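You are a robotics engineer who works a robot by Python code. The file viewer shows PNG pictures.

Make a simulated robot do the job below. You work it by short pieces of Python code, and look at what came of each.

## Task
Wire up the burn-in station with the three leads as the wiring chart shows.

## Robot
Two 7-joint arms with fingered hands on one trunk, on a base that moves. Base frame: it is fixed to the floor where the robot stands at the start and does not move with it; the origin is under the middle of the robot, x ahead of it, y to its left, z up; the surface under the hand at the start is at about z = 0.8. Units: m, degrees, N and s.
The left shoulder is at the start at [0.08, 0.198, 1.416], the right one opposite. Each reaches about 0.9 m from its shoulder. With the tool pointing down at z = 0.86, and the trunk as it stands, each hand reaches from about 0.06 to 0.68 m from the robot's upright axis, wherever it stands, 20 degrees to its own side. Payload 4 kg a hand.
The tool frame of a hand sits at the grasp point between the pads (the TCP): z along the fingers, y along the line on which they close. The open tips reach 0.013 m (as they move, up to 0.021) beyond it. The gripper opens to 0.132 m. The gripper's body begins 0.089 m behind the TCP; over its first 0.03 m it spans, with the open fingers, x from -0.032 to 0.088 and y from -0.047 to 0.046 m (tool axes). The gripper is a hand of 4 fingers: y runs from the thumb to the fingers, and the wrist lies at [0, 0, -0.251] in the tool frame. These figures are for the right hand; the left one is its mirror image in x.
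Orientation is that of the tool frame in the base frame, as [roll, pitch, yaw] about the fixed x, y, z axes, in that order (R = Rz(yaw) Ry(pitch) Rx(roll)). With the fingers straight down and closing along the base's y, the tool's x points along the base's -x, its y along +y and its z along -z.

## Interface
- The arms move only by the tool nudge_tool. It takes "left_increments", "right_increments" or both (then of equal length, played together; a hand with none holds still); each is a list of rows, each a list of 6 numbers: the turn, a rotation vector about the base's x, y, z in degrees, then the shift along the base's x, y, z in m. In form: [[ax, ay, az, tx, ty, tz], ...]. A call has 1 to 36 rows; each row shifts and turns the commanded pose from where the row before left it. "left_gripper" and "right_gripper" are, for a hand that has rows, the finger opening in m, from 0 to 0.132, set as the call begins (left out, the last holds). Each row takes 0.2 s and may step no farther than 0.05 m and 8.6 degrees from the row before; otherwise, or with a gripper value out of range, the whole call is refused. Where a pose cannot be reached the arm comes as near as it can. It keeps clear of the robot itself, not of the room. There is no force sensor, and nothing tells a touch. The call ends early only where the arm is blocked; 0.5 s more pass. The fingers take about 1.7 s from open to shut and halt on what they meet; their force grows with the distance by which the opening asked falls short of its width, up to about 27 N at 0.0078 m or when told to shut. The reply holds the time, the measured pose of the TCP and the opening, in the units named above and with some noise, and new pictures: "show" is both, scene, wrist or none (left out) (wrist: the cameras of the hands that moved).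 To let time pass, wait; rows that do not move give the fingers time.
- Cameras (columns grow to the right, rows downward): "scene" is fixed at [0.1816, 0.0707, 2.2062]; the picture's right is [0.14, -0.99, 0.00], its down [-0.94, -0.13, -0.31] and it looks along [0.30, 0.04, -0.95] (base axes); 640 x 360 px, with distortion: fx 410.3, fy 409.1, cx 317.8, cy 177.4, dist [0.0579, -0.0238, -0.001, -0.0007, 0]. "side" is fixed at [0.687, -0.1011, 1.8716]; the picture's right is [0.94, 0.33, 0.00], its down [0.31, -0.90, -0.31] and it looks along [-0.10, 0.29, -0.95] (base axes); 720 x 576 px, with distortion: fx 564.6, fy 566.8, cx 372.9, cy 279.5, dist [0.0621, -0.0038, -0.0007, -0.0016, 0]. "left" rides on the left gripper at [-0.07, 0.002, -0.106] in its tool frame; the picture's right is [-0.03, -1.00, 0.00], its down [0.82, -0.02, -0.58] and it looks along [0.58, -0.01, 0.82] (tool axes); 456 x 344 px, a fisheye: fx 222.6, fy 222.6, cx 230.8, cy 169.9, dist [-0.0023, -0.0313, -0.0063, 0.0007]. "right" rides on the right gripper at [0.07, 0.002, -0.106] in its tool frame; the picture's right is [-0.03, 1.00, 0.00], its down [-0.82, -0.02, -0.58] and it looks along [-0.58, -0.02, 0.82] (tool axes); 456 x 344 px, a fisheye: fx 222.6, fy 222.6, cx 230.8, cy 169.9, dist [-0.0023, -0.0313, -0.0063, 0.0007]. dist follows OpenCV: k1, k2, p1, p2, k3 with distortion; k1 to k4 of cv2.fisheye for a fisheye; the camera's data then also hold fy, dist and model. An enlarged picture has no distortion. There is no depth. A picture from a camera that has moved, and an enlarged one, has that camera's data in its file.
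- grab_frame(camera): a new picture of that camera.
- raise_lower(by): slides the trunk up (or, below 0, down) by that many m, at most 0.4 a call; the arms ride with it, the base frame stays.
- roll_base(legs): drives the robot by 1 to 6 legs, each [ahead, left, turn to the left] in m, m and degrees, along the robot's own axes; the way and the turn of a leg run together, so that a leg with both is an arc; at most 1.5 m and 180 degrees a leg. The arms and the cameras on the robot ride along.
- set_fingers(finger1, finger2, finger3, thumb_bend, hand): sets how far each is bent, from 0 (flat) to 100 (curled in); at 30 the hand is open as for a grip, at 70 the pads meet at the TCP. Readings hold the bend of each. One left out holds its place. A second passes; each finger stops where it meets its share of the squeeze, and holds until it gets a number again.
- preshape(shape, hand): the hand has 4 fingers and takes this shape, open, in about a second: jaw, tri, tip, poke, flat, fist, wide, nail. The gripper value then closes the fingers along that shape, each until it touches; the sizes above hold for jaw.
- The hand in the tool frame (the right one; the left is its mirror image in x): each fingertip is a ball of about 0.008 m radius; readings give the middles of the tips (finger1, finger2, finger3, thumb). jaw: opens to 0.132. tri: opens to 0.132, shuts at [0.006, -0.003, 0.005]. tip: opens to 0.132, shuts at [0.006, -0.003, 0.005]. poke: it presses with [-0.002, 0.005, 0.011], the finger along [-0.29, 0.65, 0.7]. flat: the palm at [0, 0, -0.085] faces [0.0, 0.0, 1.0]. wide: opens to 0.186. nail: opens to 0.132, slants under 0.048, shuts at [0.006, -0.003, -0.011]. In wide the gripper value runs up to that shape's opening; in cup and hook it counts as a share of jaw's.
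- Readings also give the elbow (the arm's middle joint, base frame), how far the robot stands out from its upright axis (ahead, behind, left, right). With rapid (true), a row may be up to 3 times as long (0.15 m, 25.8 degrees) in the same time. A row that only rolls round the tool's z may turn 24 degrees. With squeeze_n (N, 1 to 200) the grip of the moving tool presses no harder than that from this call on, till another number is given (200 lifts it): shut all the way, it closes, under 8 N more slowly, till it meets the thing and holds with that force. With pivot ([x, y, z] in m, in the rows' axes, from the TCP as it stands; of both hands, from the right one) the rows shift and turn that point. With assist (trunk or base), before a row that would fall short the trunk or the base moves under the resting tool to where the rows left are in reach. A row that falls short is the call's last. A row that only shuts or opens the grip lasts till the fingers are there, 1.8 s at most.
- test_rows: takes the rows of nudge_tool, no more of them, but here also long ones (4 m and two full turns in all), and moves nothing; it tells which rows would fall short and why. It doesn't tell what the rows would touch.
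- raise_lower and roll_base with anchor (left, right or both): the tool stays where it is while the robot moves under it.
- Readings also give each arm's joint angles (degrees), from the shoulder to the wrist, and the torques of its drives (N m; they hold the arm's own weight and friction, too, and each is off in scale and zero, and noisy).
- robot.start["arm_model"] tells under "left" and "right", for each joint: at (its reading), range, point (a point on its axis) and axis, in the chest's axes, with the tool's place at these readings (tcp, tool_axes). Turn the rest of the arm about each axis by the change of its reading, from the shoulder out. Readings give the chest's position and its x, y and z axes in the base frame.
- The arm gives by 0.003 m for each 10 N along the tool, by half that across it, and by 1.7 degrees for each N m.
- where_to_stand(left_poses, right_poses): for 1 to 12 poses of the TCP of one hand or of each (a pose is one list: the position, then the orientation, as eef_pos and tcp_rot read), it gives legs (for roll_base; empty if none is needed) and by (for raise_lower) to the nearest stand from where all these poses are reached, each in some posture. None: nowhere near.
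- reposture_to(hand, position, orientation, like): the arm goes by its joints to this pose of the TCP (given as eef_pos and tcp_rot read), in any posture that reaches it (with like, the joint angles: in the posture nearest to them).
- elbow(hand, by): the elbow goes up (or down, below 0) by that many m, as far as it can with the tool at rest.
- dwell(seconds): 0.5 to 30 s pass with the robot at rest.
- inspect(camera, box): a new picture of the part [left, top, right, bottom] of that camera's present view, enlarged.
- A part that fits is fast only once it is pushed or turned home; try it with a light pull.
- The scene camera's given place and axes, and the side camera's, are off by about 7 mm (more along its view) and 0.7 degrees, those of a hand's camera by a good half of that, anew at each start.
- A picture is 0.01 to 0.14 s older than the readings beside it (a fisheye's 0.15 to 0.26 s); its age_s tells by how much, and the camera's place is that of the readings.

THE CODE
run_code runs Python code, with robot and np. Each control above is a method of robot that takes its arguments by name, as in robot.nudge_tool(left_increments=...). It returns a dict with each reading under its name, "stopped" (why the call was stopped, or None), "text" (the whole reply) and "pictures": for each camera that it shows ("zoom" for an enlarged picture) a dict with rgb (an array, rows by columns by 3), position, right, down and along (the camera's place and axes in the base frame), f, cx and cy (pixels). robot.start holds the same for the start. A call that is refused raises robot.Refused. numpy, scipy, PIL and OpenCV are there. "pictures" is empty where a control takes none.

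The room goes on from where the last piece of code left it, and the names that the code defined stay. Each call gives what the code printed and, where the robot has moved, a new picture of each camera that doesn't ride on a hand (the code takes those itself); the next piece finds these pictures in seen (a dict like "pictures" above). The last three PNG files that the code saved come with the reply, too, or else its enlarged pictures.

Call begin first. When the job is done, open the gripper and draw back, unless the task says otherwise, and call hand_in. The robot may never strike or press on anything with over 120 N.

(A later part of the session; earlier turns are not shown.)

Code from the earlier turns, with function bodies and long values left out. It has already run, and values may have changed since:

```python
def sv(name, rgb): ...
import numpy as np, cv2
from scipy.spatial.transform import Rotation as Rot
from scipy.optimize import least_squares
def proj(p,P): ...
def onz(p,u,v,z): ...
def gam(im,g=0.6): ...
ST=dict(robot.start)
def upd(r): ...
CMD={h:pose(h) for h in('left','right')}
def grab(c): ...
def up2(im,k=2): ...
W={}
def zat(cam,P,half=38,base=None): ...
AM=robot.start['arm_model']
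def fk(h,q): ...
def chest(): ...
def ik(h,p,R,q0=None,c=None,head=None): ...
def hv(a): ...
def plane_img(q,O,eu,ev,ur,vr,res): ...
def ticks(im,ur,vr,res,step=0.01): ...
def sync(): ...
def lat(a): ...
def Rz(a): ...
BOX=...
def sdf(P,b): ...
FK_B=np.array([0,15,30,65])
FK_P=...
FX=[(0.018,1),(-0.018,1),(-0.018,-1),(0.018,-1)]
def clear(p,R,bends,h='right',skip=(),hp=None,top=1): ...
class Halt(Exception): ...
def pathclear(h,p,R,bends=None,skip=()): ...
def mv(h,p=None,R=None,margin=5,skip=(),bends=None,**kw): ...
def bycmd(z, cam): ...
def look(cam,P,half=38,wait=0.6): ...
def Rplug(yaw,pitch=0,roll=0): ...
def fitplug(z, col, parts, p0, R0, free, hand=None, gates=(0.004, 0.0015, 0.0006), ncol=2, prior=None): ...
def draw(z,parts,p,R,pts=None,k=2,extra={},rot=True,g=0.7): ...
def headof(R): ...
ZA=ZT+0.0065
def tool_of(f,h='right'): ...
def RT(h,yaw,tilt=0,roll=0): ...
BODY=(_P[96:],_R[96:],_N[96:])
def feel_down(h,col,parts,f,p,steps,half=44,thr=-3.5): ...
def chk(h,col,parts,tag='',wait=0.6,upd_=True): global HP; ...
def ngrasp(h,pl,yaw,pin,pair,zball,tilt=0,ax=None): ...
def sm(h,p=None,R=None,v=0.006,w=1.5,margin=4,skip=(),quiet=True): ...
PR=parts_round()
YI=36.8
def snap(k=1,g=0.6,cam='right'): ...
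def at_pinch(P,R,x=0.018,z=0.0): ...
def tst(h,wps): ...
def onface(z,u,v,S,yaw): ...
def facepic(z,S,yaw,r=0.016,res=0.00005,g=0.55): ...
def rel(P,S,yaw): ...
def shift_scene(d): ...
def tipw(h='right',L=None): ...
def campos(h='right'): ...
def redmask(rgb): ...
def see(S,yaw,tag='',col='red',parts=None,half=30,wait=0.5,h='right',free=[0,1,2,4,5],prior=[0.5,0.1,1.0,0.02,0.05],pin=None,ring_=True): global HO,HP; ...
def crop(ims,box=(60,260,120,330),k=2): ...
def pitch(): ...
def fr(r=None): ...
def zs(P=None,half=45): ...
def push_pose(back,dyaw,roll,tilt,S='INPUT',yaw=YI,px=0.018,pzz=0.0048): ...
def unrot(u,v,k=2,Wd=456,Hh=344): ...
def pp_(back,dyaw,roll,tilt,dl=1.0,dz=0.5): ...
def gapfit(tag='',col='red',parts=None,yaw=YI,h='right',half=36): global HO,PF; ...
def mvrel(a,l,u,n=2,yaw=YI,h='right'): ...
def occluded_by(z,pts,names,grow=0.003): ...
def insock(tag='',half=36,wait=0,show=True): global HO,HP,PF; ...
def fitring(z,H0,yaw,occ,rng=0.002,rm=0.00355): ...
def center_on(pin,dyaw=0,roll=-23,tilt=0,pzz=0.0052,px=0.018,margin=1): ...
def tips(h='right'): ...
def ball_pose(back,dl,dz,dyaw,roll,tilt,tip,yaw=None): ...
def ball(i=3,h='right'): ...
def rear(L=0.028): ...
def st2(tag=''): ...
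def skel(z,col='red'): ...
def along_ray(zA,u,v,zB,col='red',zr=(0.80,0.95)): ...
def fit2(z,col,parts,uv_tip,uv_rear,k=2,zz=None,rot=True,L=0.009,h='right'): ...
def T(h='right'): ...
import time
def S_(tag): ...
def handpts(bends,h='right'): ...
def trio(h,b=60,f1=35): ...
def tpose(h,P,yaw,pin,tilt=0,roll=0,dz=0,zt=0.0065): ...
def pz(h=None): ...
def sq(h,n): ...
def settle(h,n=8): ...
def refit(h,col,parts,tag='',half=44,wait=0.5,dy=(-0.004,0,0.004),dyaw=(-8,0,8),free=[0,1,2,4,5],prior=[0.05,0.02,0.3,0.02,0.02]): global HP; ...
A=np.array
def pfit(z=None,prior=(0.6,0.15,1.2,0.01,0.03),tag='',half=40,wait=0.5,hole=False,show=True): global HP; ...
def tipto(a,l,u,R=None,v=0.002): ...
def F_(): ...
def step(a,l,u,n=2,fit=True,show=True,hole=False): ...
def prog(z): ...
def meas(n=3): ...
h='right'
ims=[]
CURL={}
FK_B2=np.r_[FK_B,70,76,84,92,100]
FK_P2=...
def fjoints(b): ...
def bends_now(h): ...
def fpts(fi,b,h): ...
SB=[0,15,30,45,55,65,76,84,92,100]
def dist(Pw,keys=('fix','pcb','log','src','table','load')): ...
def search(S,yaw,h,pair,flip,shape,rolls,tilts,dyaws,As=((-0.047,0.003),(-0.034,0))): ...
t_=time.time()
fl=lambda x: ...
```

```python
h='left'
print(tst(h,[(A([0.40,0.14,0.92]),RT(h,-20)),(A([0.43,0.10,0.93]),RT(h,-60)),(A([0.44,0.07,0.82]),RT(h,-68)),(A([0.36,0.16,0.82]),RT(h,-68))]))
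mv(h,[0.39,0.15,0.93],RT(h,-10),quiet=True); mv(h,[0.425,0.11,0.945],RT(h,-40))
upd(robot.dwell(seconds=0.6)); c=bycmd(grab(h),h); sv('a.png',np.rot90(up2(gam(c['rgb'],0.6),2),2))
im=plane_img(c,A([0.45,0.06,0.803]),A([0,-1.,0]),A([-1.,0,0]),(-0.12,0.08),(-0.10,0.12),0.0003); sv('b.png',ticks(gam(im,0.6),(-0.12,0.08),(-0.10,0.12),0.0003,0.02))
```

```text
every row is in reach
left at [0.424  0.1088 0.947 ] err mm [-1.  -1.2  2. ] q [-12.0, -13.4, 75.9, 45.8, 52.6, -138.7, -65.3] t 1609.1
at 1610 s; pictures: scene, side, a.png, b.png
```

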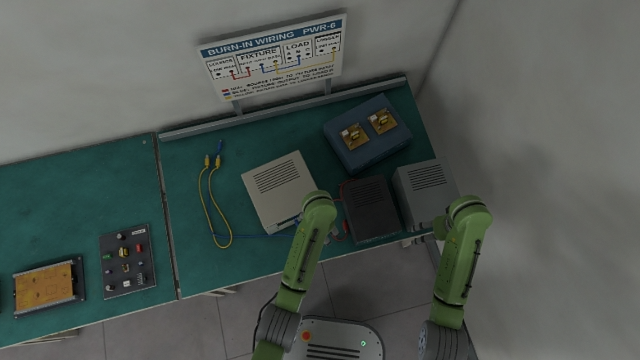

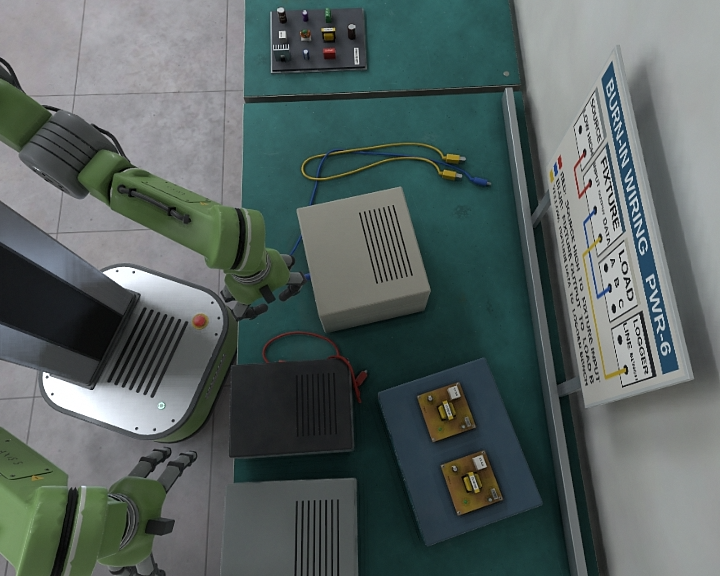

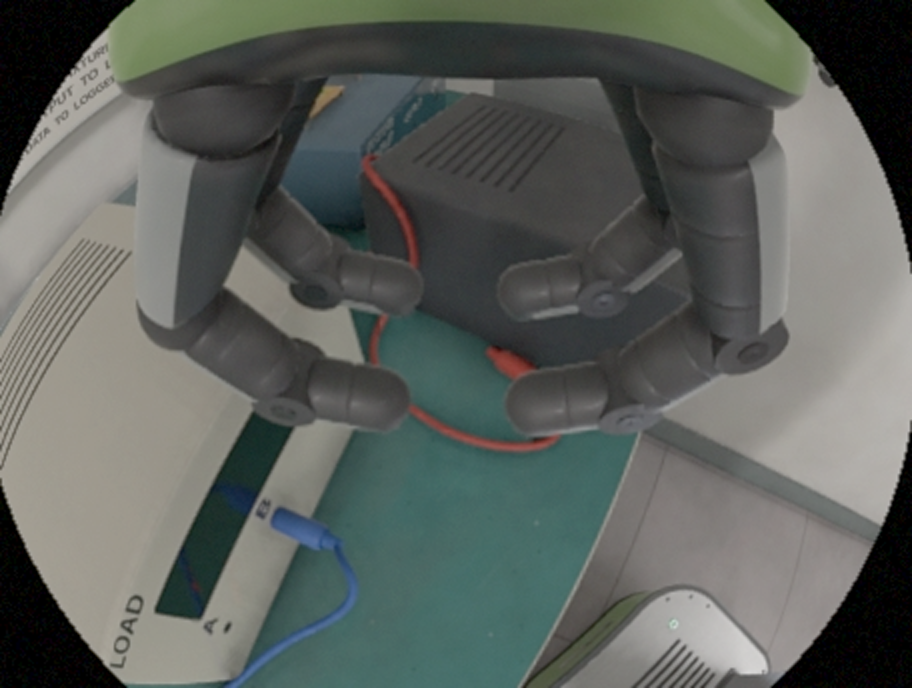

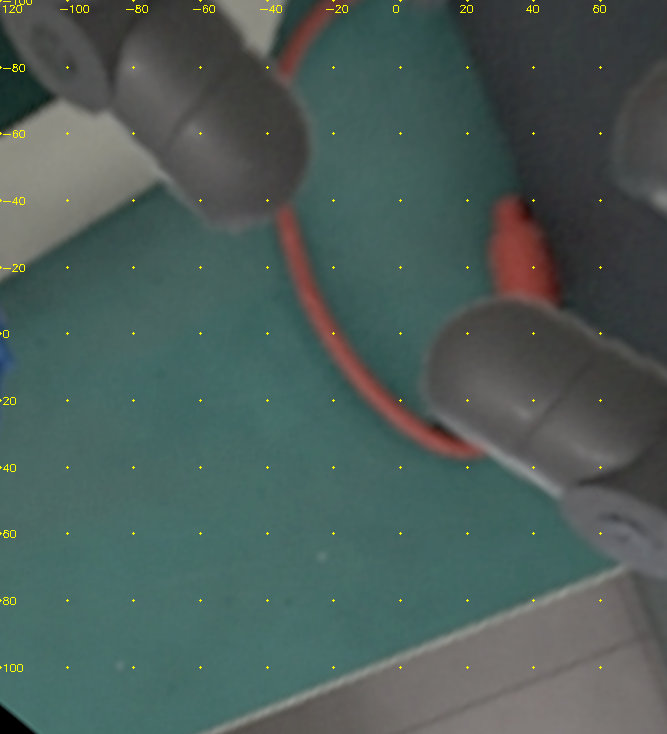

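```python
sq(h,200); upd(robot.preshape(shape='poke',hand=h)); settle(h); print(T(h))
PB=[('n',0.011)]*3+['p']
def pk(P,yaw,tilt=6): R=RT(h,yaw,tilt); return A(P)-R@A(ST[h+'_fingertips'][3]),R
wp=[pk([0.447,0.054,0.86],-55),pk([0.447,0.054,0.8095],-55),pk([0.41,0.085,0.8095],-55),pk([0.378,0.115,0.8095],-55)]
print(tst(h,wp),[clear(p,R,[92,92,92,'p'],h,skip=('table',)) for p,R in wp],[clear(p,R,PB,h,skip=('table',)) for p,R in wp])
mv(h,[0.44,0.07,0.95],wp[0][1],bends=PB,quiet=True); mv(h,*wp[0],bends=PB,margin=2,step=0.02,quiet=True)
upd(robot.dwell(seconds=0.6)); sv('a.png',snap(2,cam=h))
```

```text
[[-18.3, 10.9, -33.9], [18.0, 11.1, -33.1], [17.8, -11.6, -32.2], [0.4, 0.2, 6.2]]
every row is in reach [(16.1, 'log', 'f2.0'), (12.3, 'log', 'palm'), (47.6, 'log', 'blk'), (63.4, 'load', 'palm')] [(12.4, 'log', 'f2.0'), (11.9, 'log', 'f2.0'), (37.8, 'load', 'f3.0'), (48.9, 'load', 'f3.0')]
at 1616 s; pictures: scene, side, a.png
```

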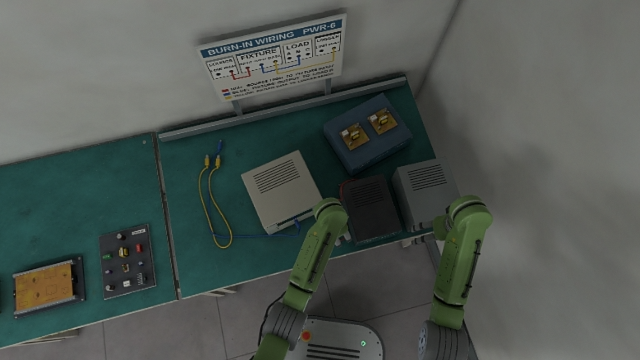

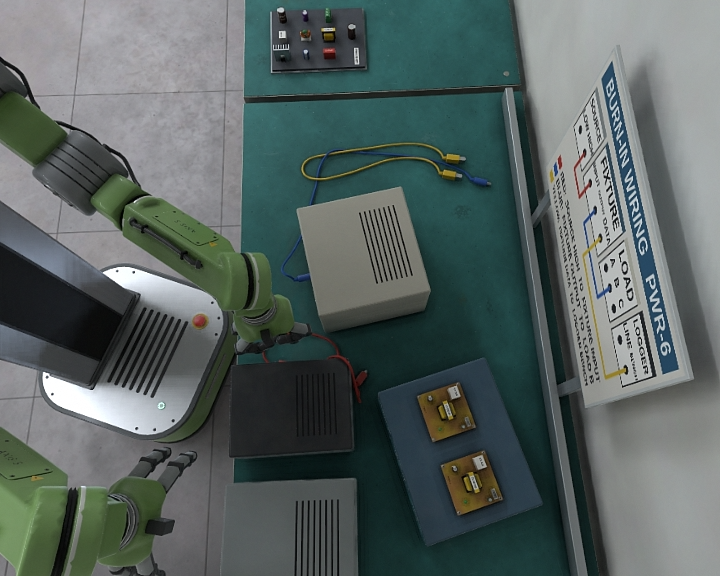

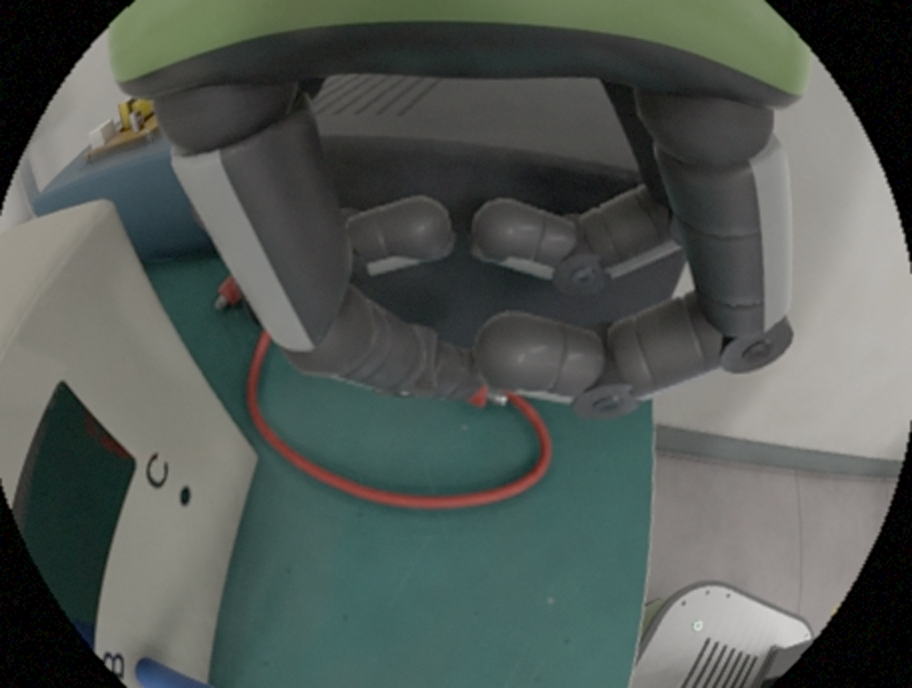

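```python
def smb(h,p,R=None,v=0.006,bends=None,margin=1,skip=('table',),w=1.5):
    R=CMD[h][1] if R is None else R; c=pathclear(h,A(p),R,bends,skip)
    if c[0]<margin: raise Halt('clearance %s'%(c,))
    sm(h,p,R,v=v,w=w,margin=-999)
ims=[]
smb(h,*wp[1],bends=PB,v=0.004); smb(h,*wp[2],bends=PB,v=0.004); upd(robot.dwell(seconds=0.5)); ims.append(snap(1,cam=h))
smb(h,*wp[3],bends=PB,v=0.004); upd(robot.dwell(seconds=0.5)); ims.append(snap(1,cam=h))
smb(h,wp[3][0]+[0.006,-0.006,0.0],bends=PB); smb(h,CMD[h][0]+[0,0,0.04],bends=PB); upd(robot.dwell(seconds=0.5)); sv('b.png',snap(2,cam=h)); sv('a.png',np.hstack(ims))
```

```text
at 1633 s; pictures: scene, side, b.png, a.png
```

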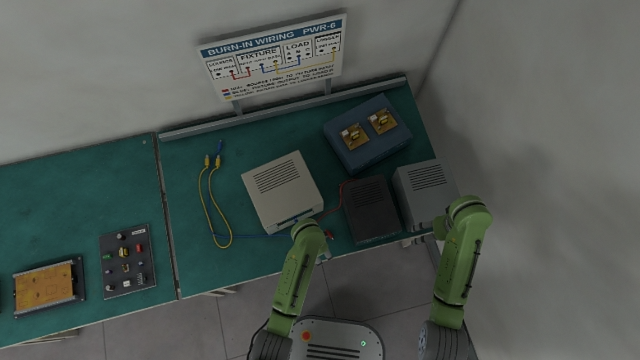

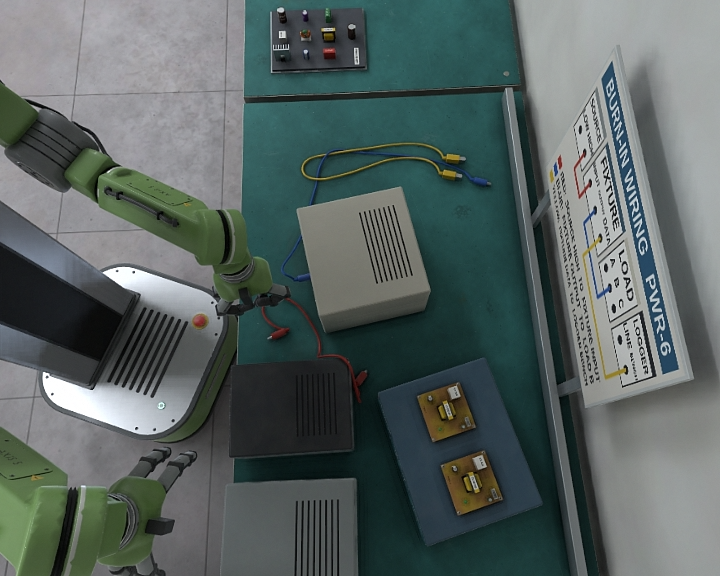

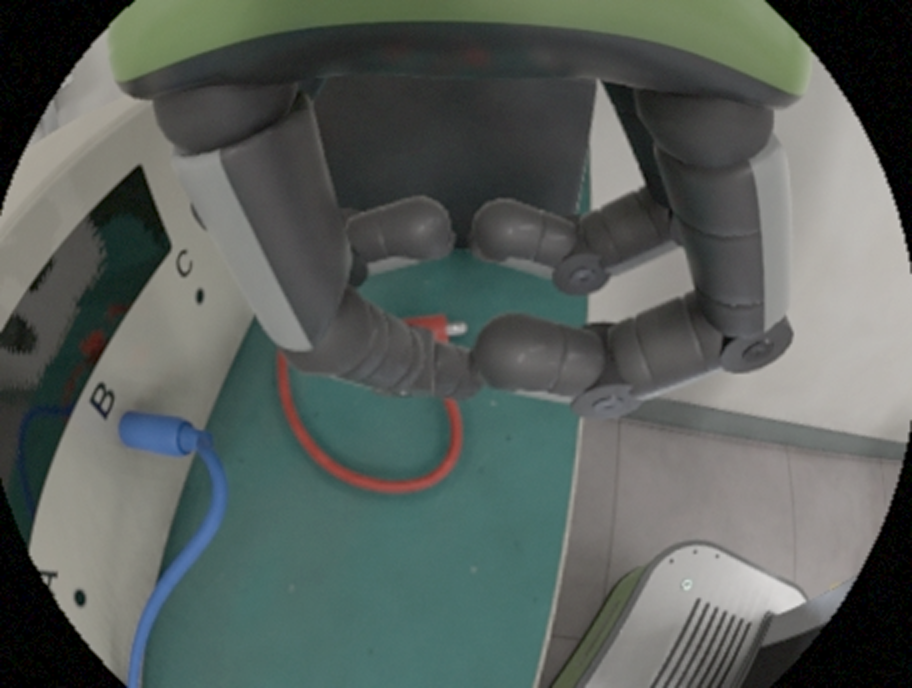

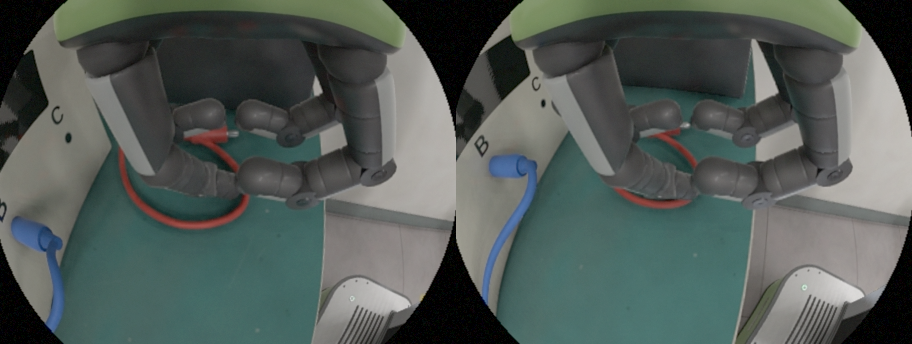

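```python
mv(h,[0.40,0.11,0.93],RT(h,-60),bends=PB,quiet=True); upd(robot.preshape(shape='jaw',hand=h)); settle(h)
z=look(h,[0.44,0.065,ZA],45); sv('a.png',draw(z,None,None,None)); zs_=zat('side',A([0.44,0.07,ZA]),45); sv('b.png',gam(zs_['rgb'],0.7)); sv('c.png',snap(2,cam=h))
```

```text
at 1637 s; pictures: scene, side, a.png, b.png, c.png
```

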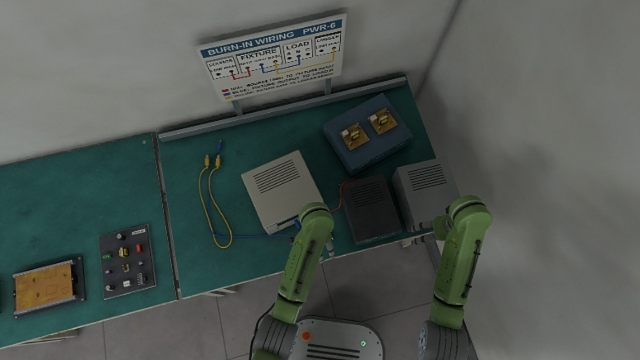

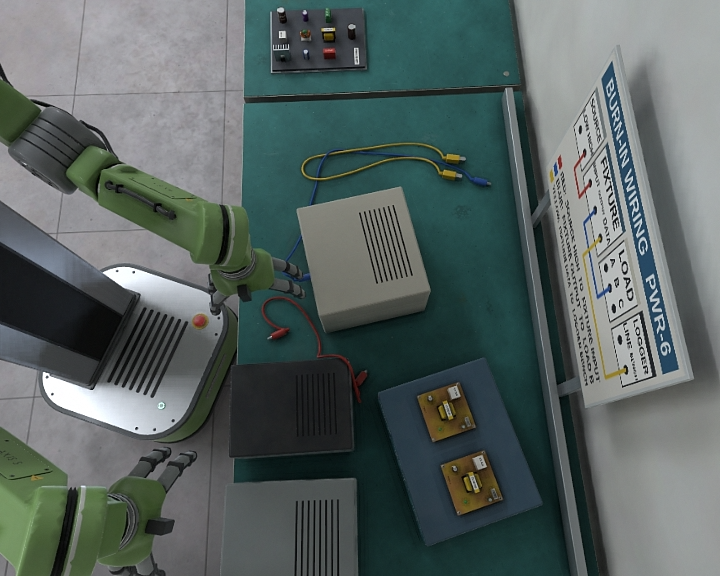

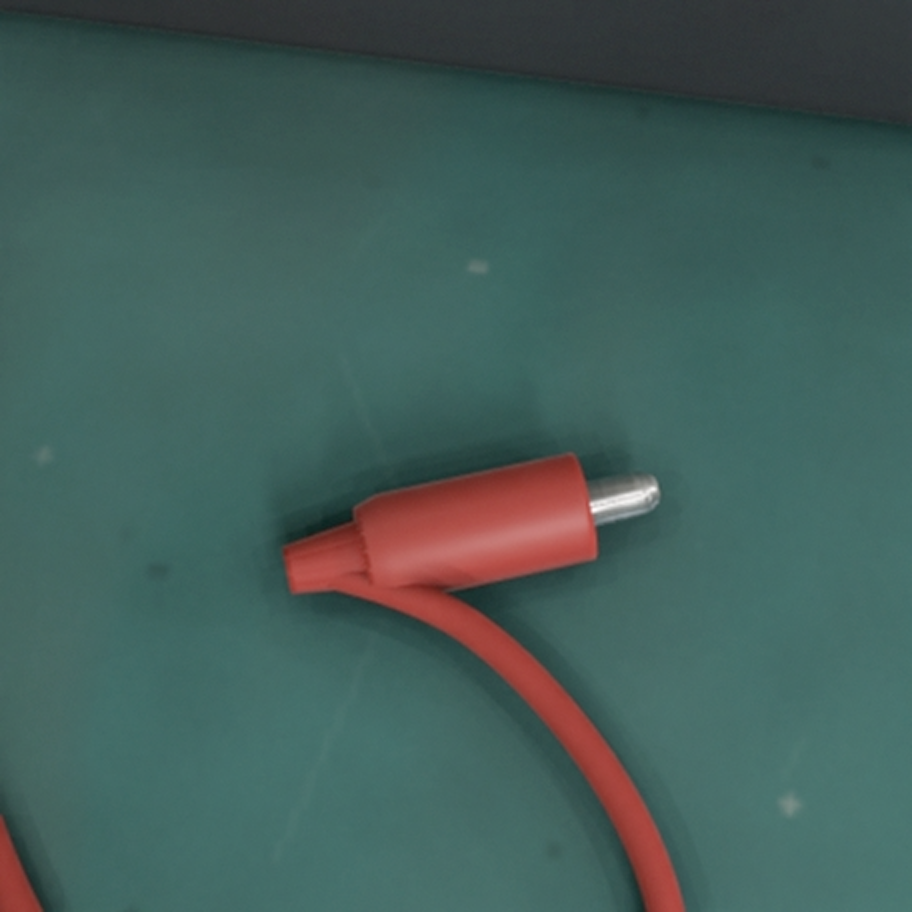

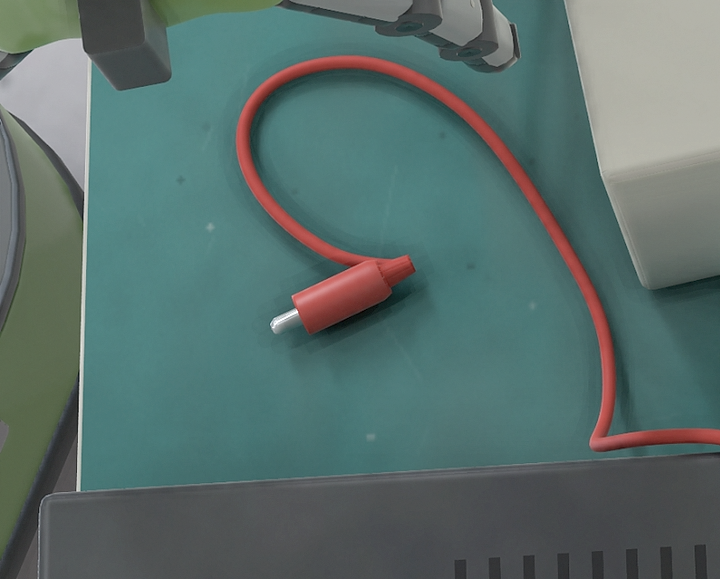

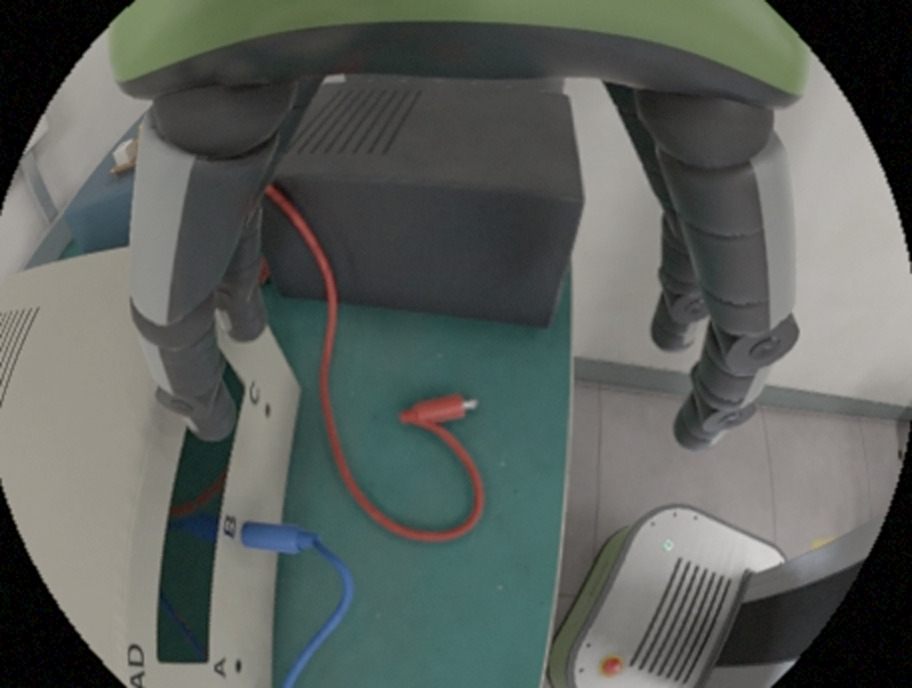

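```python
col='red'
g=fit2(z,col,PR,(655,493),(360,545),h=h); yw=headof(g['R'])[0]
for pair,pin in(('near',0.005),('far',0.005)):
    for fl_ in (0,180):
        R=RT(h,yw+fl_); px=(-0.018 if pair=='near' else 0.018); Gp=g['p']-hv(yw)*pin; Gp[2]=0.8085; p=Gp-R@[px,0,0.005]
        print(pair,fl_,clear(p,R,[63]*4,h,skip=('table',),top=2),tst(h,[(p+[0,0,0.1],R),(p,R)]))
print({k:ST[k] for k in ST if 'allow' in k})
def cable_xy(z,pts,k=2,zz=0.803): return np.round([onz(z,*unrot(u,v,k,456,456),zz)[:2] for u,v in pts],4)
C=cable_xy(z,[(450,620),(520,680),(600,770),(660,900)]); print([rel(np.r_[c,ZA],g['p'],yw)[:2] for c in C])
```

```text
[0.4232 0.0646 0.8068] -134.5 267 0.23
near 0 [(1.6, 'log', 'f3.0'), (22.3, 'load', 'cam')] every row is in reach
near 180 [(15.8, 'log', 'f1.0'), (21.5, 'load', 'blk')] every row is in reach
far 0 [(-12.7, 'load', 'cam'), (15.8, 'log', 'f3.0')] every row is in reach
far 180 [(1.6, 'log', 'f1.0'), (56.6, 'load', 'blk')] every row is in reach
{"right joints allow a turn about the tool's z of": [170.0, -180.0], "left joints allow a turn about the tool's z of": [100.0, -260.0]}
[array([-18.5 ,   8.99]), array([-12.27,  18.17]), array([-6.08, 30.73]), array([-3.52, 46.45])]
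at 1637 s; pictures: scene, side
```

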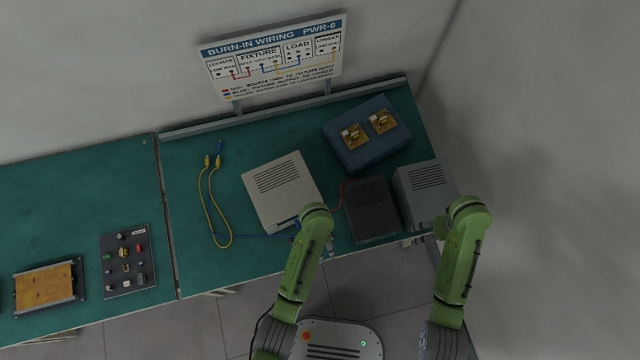

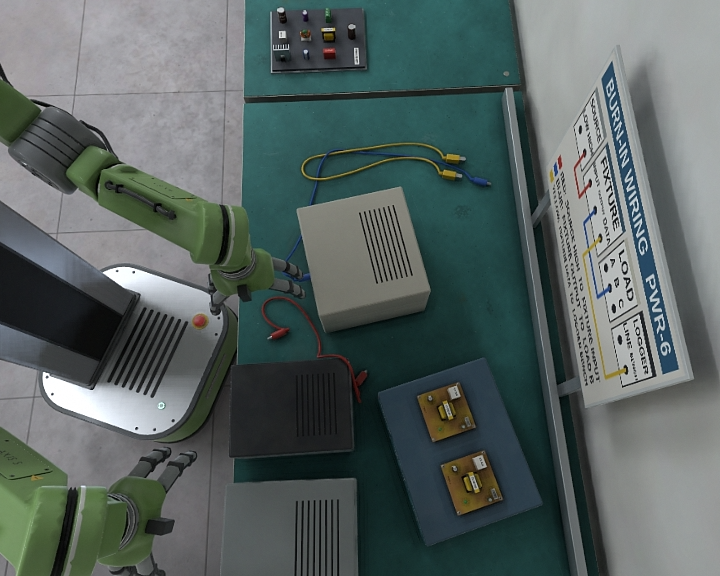

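```python
ims=[]
upd(robot.nudge_tool(left_increments=[[0]*6],left_gripper=0.018)); print(settle(h))
p,R=ngrasp(h,g['p'],yw,0.007,'near',0.8085); print(clear(p,R,bends_now(h),h,skip=('table',),top=2))
mv(h,[p[0],p[1],0.955],RT(h,-95),quiet=True); mv(h,[p[0],p[1],0.955],R,quiet=True); mv(h,p+[0,0,0.035],R,margin=1.5,step=0.015,quiet=True)
z=look(h,g['p']-hv(yw)*0.015,44); g=fitplug(z,col,PR,g['p'],g['R'],[0,1,5],hand=h); print(g['p'],headof(g['R']),g['n'],g['rms']); ims.append(draw(z,PR,g['p'],g['R'],g['pts'],k=1))
p,R=ngrasp(h,g['p'],headof(g['R'])[0],0.007,'near',0.8085); print(clear(p,R,bends_now(h),h,skip=('table',),top=2))
sv('a.png',np.hstack(ims)); sv('b.png',snap(2,cam=h))
```

```text
[[-18.3, 16.2, 6.0], [18.9, 16.7, 5.0], [18.1, -16.3, 4.4], [-18.4, -17.2, 5.3]]
[(2.9, 'log', 'f3.0'), (20.4, 'load', 'cam')]
[0.4214 0.0632 0.8068] (np.float64(-134.47599902736968), np.float64(0.0)) 424 0.14398800528647837
[(2.3, 'log', 'f3.0'), (22.6, 'load', 'cam')]
at 1647 s; pictures: scene, side, a.png, b.png
```

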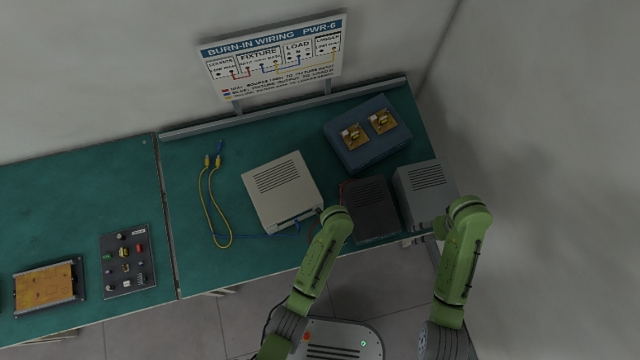

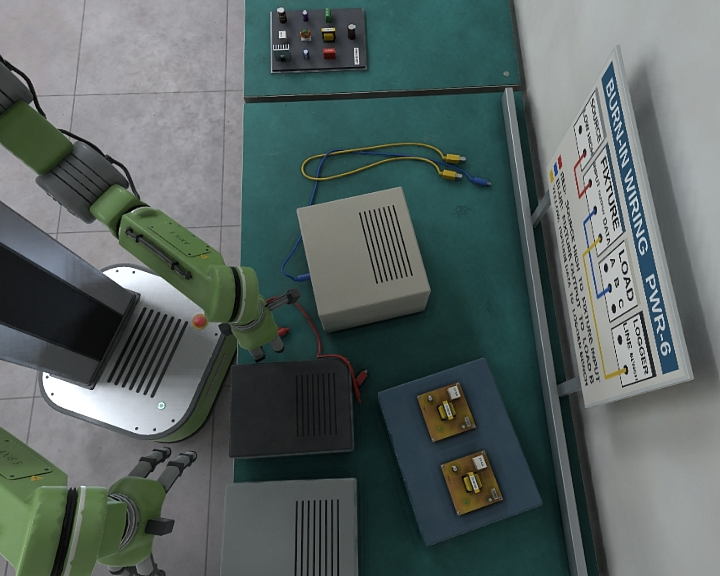

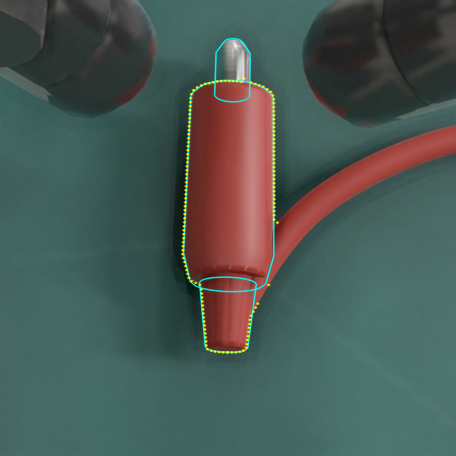

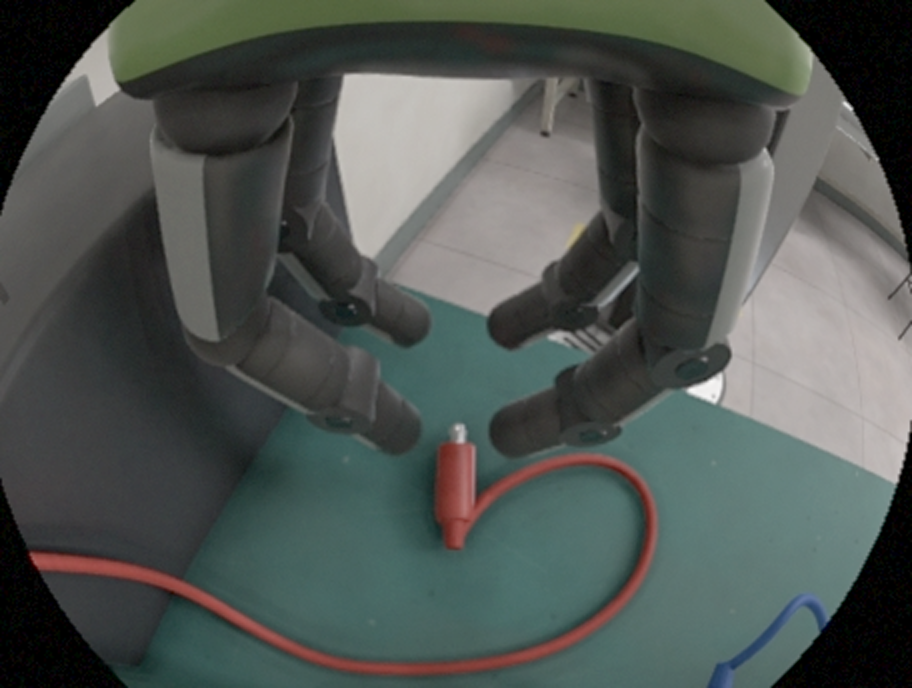

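```python
ims=[]
mv(h,p+[0,0,0.004],R,margin=0,step=0.01,quiet=True)
z,fa=feel_down(h,col,PR,g,p,[1.5,0.3,-0.9,-2.1,-3.3],44,thr=-2); HP=tool_of(fa,h); print(pz())
upd(robot.nudge_tool(left_increments=[[0]*6],left_gripper=0.0,squeeze_n=5)); z,f=chk(h,col,PR,'shut',1.0); print(pz())
zt=CMD[h][0][2]+0.003
def pin_at(x,y,yaw,zt,px=-0.018): R=RT(h,yaw); return np.r_[(A([x,y,0])-R@[px,0,0])[:2],zt],R
sm(h,CMD[h][0]+[0,0,0.003],v=0.001,margin=-5)
for x,y,yy in [(0.416,0.094,-125),(0.412,0.098,-80),(0.408,0.10,-30)]:
    smb(h,*pin_at(x,y,yy,zt),v=0.003,w=2.0); z,f=refit(h,col,PR,str(yy),dy=(0,),dyaw=(-10,0,10))
    if f['n']<150: break
sv('a.png',np.hstack(ims)); sv('b.png',snap(2,cam=h))
```

```text
1.5 [-0.7  0.2  0.4] meas z 0.8154 plug in tool [-11.73   0.07   8.39] tips z [0.0047 0.0053 0.0044 0.0053]
0.3 [ 0.  -0.4 -2.5] meas z 0.8141 plug in tool [-11.97   0.72   7.88] tips z [0.0047 0.0053 0.0055 0.0053]
(np.float64(7.88), np.float64(6.0))
shut   in tool: front mm [-12.09  -0.19   8.23] axis [ 1.     0.    -0.003] pitch(up+) 0.2 n 285 rms 0.32
     tips [ 12.2   5.2   5.4   5.9  -5.3   5.  -11.9   4.9]
(np.float64(8.25), np.float64(5.9))
-125  in tool: front mm [-12.52   0.23   7.19] axis [ 0.999  0.019 -0.029] pitch(up+) 1.6 n 286 rms 0.09
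     pz (np.float64(7.35), np.float64(5.5)) tips [[18.3, 5.4, 5.9], [17.7, -5.3, 5.0]]
-80  in tool: front mm [-12.39   0.24   7.67] axis [ 1.     0.019 -0.002] pitch(up+) 0.1 n 300 rms 0.16
     pz (np.float64(7.68), np.float64(5.6)) tips [[18.3, 5.4, 5.9], [17.7, -5.3, 5.0]]
-30  in tool: front mm [-12.36   0.25   7.81] axis [1.    0.022 0.001] pitch(up+) -0.1 n 291 rms 0.16
     pz (np.float64(7.8), np.float64(5.6)) tips [[18.3, 5.4, 5.9], [17.7, -5.3, 5.0]]
at 1672 s; pictures: scene, side, a.png, b.png
```

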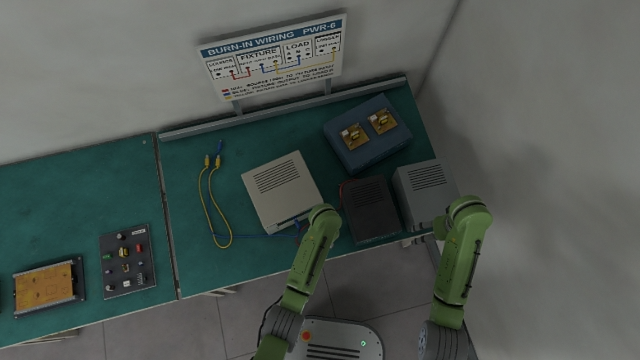

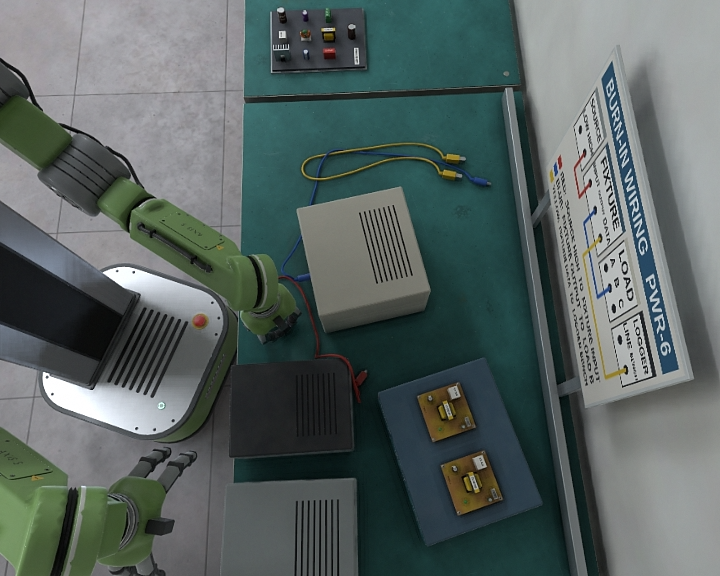

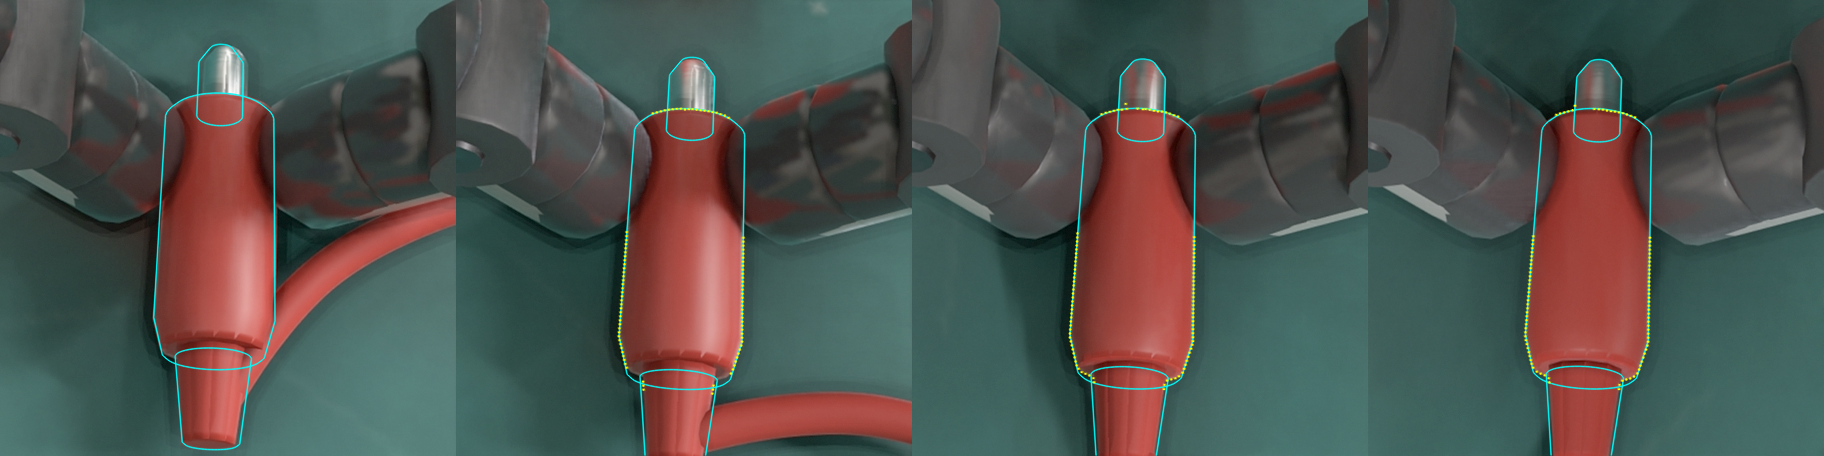

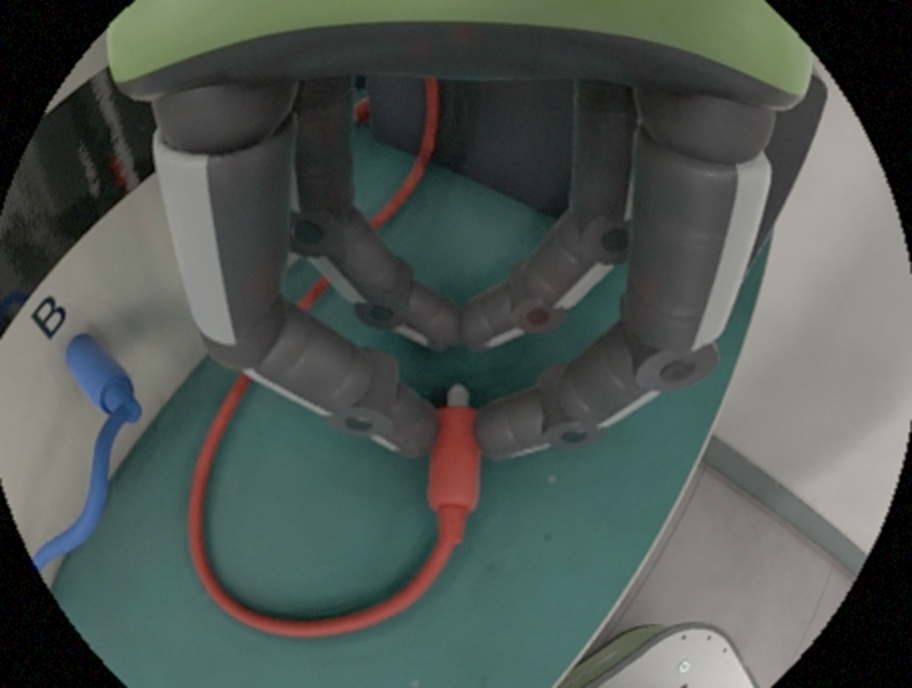

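```python
ims=[]
smb(h,*pin_at(0.418,0.098,0,zt),v=0.003,w=2.0); sm(h,CMD[h][0]+[0,0,-0.002],v=0.001,margin=-5)
z,f=refit(h,col,PR,'down',dy=(0,),dyaw=(0,))
upd(robot.nudge_tool(left_increments=[[0]*6],left_gripper=0.02)); settle(h)
sm(h,CMD[h][0]+[0,0,0.03],v=0.005,margin=-5)
z=look(h,f['p']-f['R'][:,0]*0.025,60); g=fitplug(z,col,PR,np.r_[f['p'][:2],ZA],Rplug(headof(f['R'])[0]),[0,1,5],hand=h); print(g['p'],headof(g['R']),g['n'],g['rms']); sv('a.png',draw(z,PR,g['p'],g['R'],k=1))
wp=[(A([0.43,0.10,0.95]),RT(h,0)),(A([0.42,0.25,0.98]),RT(h,0)),(A([0.42,0.48,1.0]),RT(h,0))]; print(tst(h,wp))
for p,R in wp: mv(h,p,R,quiet=True)
h='right'; print(CMD[h][0],ST['right_joint angles'])
wp=[(A([0.42,-0.1,1.0]),RT(h,0)),(A([0.41,0.1,0.95]),RT(h,0)),(A([0.41,0.1,0.80]),RT(h,0))]; print(tst(h,wp))
```

```text
down  in tool: front mm [-12.41   0.27   7.81] axis [1.    0.024 0.003] pitch(up+) -0.1 n 299 rms 0.15
     pz (np.float64(7.8), np.float64(5.6)) tips [[18.3, 5.4, 5.9], [17.7, -5.3, 5.0]]
[0.4243 0.0958 0.8068] (np.float64(-6.5557623811686705), np.float64(0.0)) 317 0.1543331785275572
every row is in reach
[ 0.4279 -0.2403  1.0342] [5.7, -12.5, 91.5, 37.4, 111.7, 157.4, 6.5]
every row is in reach
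at 1690 s; pictures: scene, side, a.png
```

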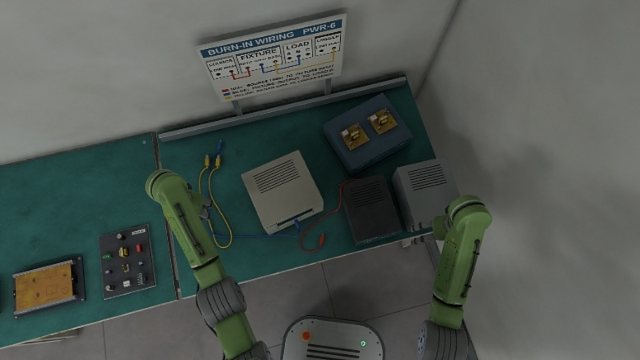

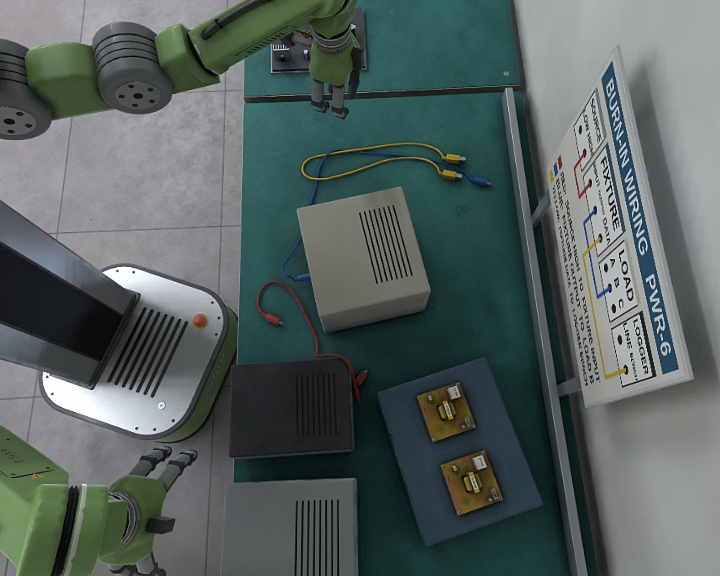

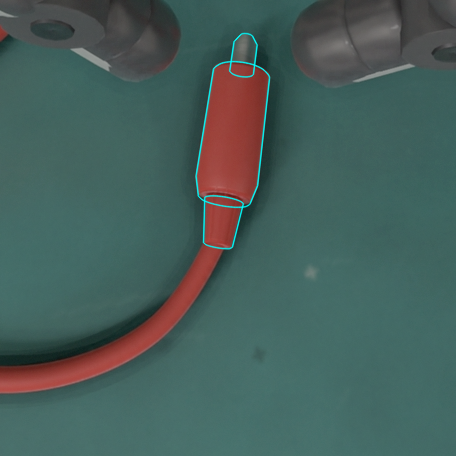

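```python
gRED=g
def Rs(yaw,dy=0,roll=0,tilt=0,h='right'): return Rot.from_rotvec(hv(yaw)*roll,degrees=True).as_matrix()@Rz(yaw+dy)@Rot.from_euler('y',-tilt,degrees=True).as_matrix()@RT(h,0)
def npose(S,yaw,a,l,u,dy,roll,tilt,P=(0.018,0,-0.011),h='right'):
    R=Rs(yaw,dy,roll,tilt,h); return A(S)+(hv(yaw)*a+lat(yaw)*l+A([0,0,u]))*0.001-R@A(P),R
wp=[(A([0.42,-0.1,1.0]),RT(h,0)),(A([0.41,0.1,0.95]),RT(h,-6)),(A([0.41,0.097,0.797]),RT(h,-6)),(A([0.41,0.1,0.95]),RT(h,0)),(A([0.58,0.06,0.96]),RT(h,20)),npose(W['INPUT'],YI,-45,0,110,-10,15,0),npose(W['INPUT'],YI,-45,0,0,-10,15,0),npose(W['INPUT'],YI,-26,0,0,-10,15,8)]
c0=chest()[0]
for bx in (0.02,0.06,0.1):
    D=A([bx+0.0787,0,0]); print(bx,tst(h,[(p-D,R) for p,R in wp]),[ik(h,p-D,R)[0].tolist() for p,R in (wp[2],wp[-1])])
print(AM['right']['range'])
```

```text
0.02 right hand would fall short: row 7, 8 (row 7: joint 5 at its end (1 is at the shoulder); short by 0.024 m and 0.0 degrees; another posture of the arm reaches the last pose; with assist the robot looks for a place from which the rows are in reach) [[-44.0, -7.0, 50.0, 47.0, 144.0, 110.0, 104.0], [-12.0, 53.0, -12.0, 47.0, 161.0, 104.0, 43.0]]
0.06 every row is in reach [[-48.0, -14.0, 53.0, 53.0, 143.0, 112.0, 107.0], [-12.0, 37.0, 7.0, 47.0, 161.0, 108.0, 41.0]]
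0.1 right hand would fall short: row 1 (row 1: joint 3, 6 at its end (1 is at the shoulder); short by 0.144 m and 6.0 degrees; another posture of the arm reaches the last pose; with assist the robot looks for a place from which the rows are in reach) [[-52.0, -20.0, 54.0, 58.0, 143.0, 113.0, 111.0], [-13.0, 16.0, 37.0, 38.0, 161.0, 108.0, 42.0]]
[[-107.0, 107.0], [-66.0, 124.0], [-26.0, 95.0], [2.0, 147.0], [-164.0, 164.0], [-164.0, 164.0], [-172.0, 172.0]]
at 1690 s; pictures: scene, side
```

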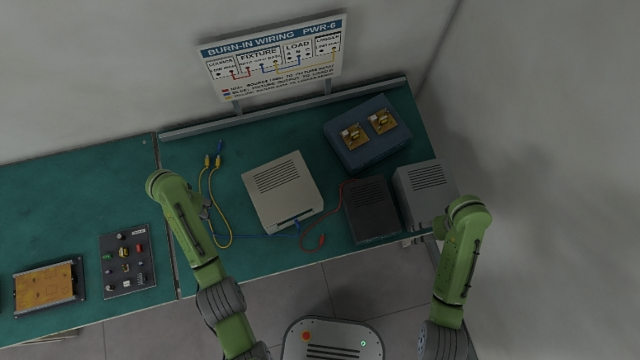

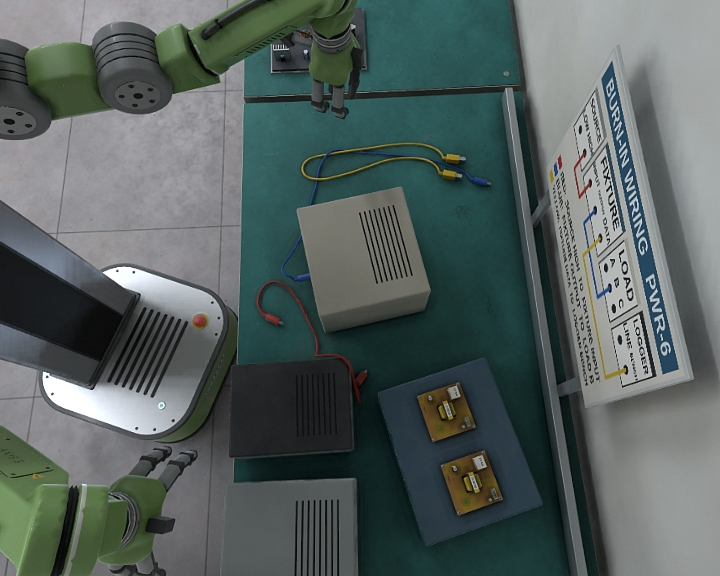

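```python
def ikm(h,p,R,c,head=0,q0=None):
    Cx=Rz(head); rg=np.array(AM[h]['range'],float); q0=np.clip(A(ST[h+'_joint angles'] if q0 is None else q0,float),rg[:,0]+3.1,rg[:,1]-3.1)
    def f(q):
        pp,RR,_=fk(h,q); m=np.minimum(q-rg[:,0],rg[:,1]-q)
        return np.r_[(A(c)+Cx@pp-p)*1000,Rot.from_matrix(Cx@RR@R.T).as_rotvec()*300,np.maximum(0,45-m)**2*0.0003]
    s=least_squares(f,q0,bounds=(rg[:,0]+1,rg[:,1]-1)); e=f(s.x); m=np.minimum(s.x-rg[:,0],rg[:,1]-s.x)
    return int(m.min()),np.round(s.x).astype(int).tolist(),round(float(np.linalg.norm(e[:6])),1)
print(chest()[0],ST['trunk travel left (down, up)'])
for roll in (15,0):
  pI,RI=npose(W['INPUT'],YI,-34,0,0,-10,roll,6)
  for c,hd in [((0.10,0,1.35),0),((0.10,0,1.28),0),((0.10,0,1.2),0),((0.10,0,1.42),0),((0.10,-0.1,1.28),0),((0.13,-0.1,1.28),20),((0.10,0.1,1.28),0),((0.10,0,1.28),20),((0.06,0,1.28),0)]:
    print(roll,c,hd,ikm('right',pI,RI,c,hd,[-20,10,40,40,140,120,40]))
```

```text
[-0.0743  0.0015  1.3456] [-0.759, 0.081]
15 (0.1, 0, 1.35) 0 (8, [-13, 30, 4, 63, 155, 118, 38], 0.0)
15 (0.1, 0, 1.28) 0 (19, [-13, 29, 9, 70, 144, 137, 30], 0.0)
15 (0.1, 0, 1.2) 0 (21, [-13, 15, 54, 40, 142, 140, 28], 0.0)
15 (0.1, 0, 1.42) 0 (1, [-13, 38, -12, 57, 163, 101, 44], 6.3)
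15 (0.1, -0.1, 1.28) 0 (12, [-23, 37, 5, 62, 151, 125, 46], 0.0)
15 (0.13, -0.1, 1.28) 20 (21, [-3, 6, 31, 75, 142, 139, 39], 0.0)
15 (0.1, 0.1, 1.28) 0 (21, [-1, 18, 29, 60, 142, 139, 17], 0.0)
15 (0.1, 0, 1.28) 20 (21, [10, -1, 45, 64, 142, 140, 25], 0.0)
15 (0.06, 0, 1.28) 0 (14, [-12, 39, 5, 59, 150, 128, 33], 0.0)
0 (0.1, 0, 1.35) 0 (21, [-19, 23, 8, 68, 143, 115, 44], 0.0)
0 (0.1, 0, 1.28) 0 (31, [-19, 19, 21, 70, 133, 131, 35], 0.0)
0 (0.1, 0, 1.2) 0 (29, [-19, 8, 61, 42, 131, 134, 33], 0.0)
0 (0.1, 0, 1.42) 0 (12, [-19, 25, 6, 56, 151, 97, 53], 0.0)
0 (0.1, -0.1, 1.28) 0 (27, [-30, 32, 11, 63, 136, 124, 49], 0.0)
0 (0.13, -0.1, 1.28) 20 (31, [-11, -4, 49, 65, 132, 130, 47], 0.0)
0 (0.1, 0.1, 1.28) 0 (30, [-8, 9, 34, 67, 134, 132, 23], 0.0)
0 (0.1, 0, 1.28) 20 (30, [3, -8, 51, 66, 133, 131, 33], 0.0)
0 (0.06, 0, 1.28) 0 (27, [-18, 31, 10, 65, 137, 125, 37], 0.0)
at 1690 s; pictures: none, as the robot has not moved
```

```python
mv('left',[0.38,0.56,1.01],RT('left',0),quiet=True)
upd(robot.roll_base(legs=[[0.15,0,0]])); upd(robot.raise_lower(by=-0.05)); sync(); print(ST['robot x, y, heading'],chest()[0],CMD['left'][0],CMD['right'][0])
wp=[(A([0.58,-0.05,0.975]),RT(h,10)),(A([0.50,0.07,0.965]),RT(h,0)),(A([0.42,0.09,0.90]),RT(h,-6)),(A([0.41,0.097,0.797]),RT(h,-6)),(A([0.43,0.09,0.93]),RT(h,0)),(A([0.58,0.06,0.96]),RT(h,20)),npose(W['INPUT'],YI,-45,0,110,-10,15,0),npose(W['INPUT'],YI,-45,0,0,-10,15,0),npose(W['INPUT'],YI,-26,0,0,-10,15,8)]
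print(tst(h,wp))
```

```text
[0.0746, 0.0001, -0.1] [0.0762 0.001  1.2994] [0.5285 0.5608 0.9593] [ 0.5795 -0.2386  0.9869]
every row is in reach
at 1694 s; pictures: scene, side
```

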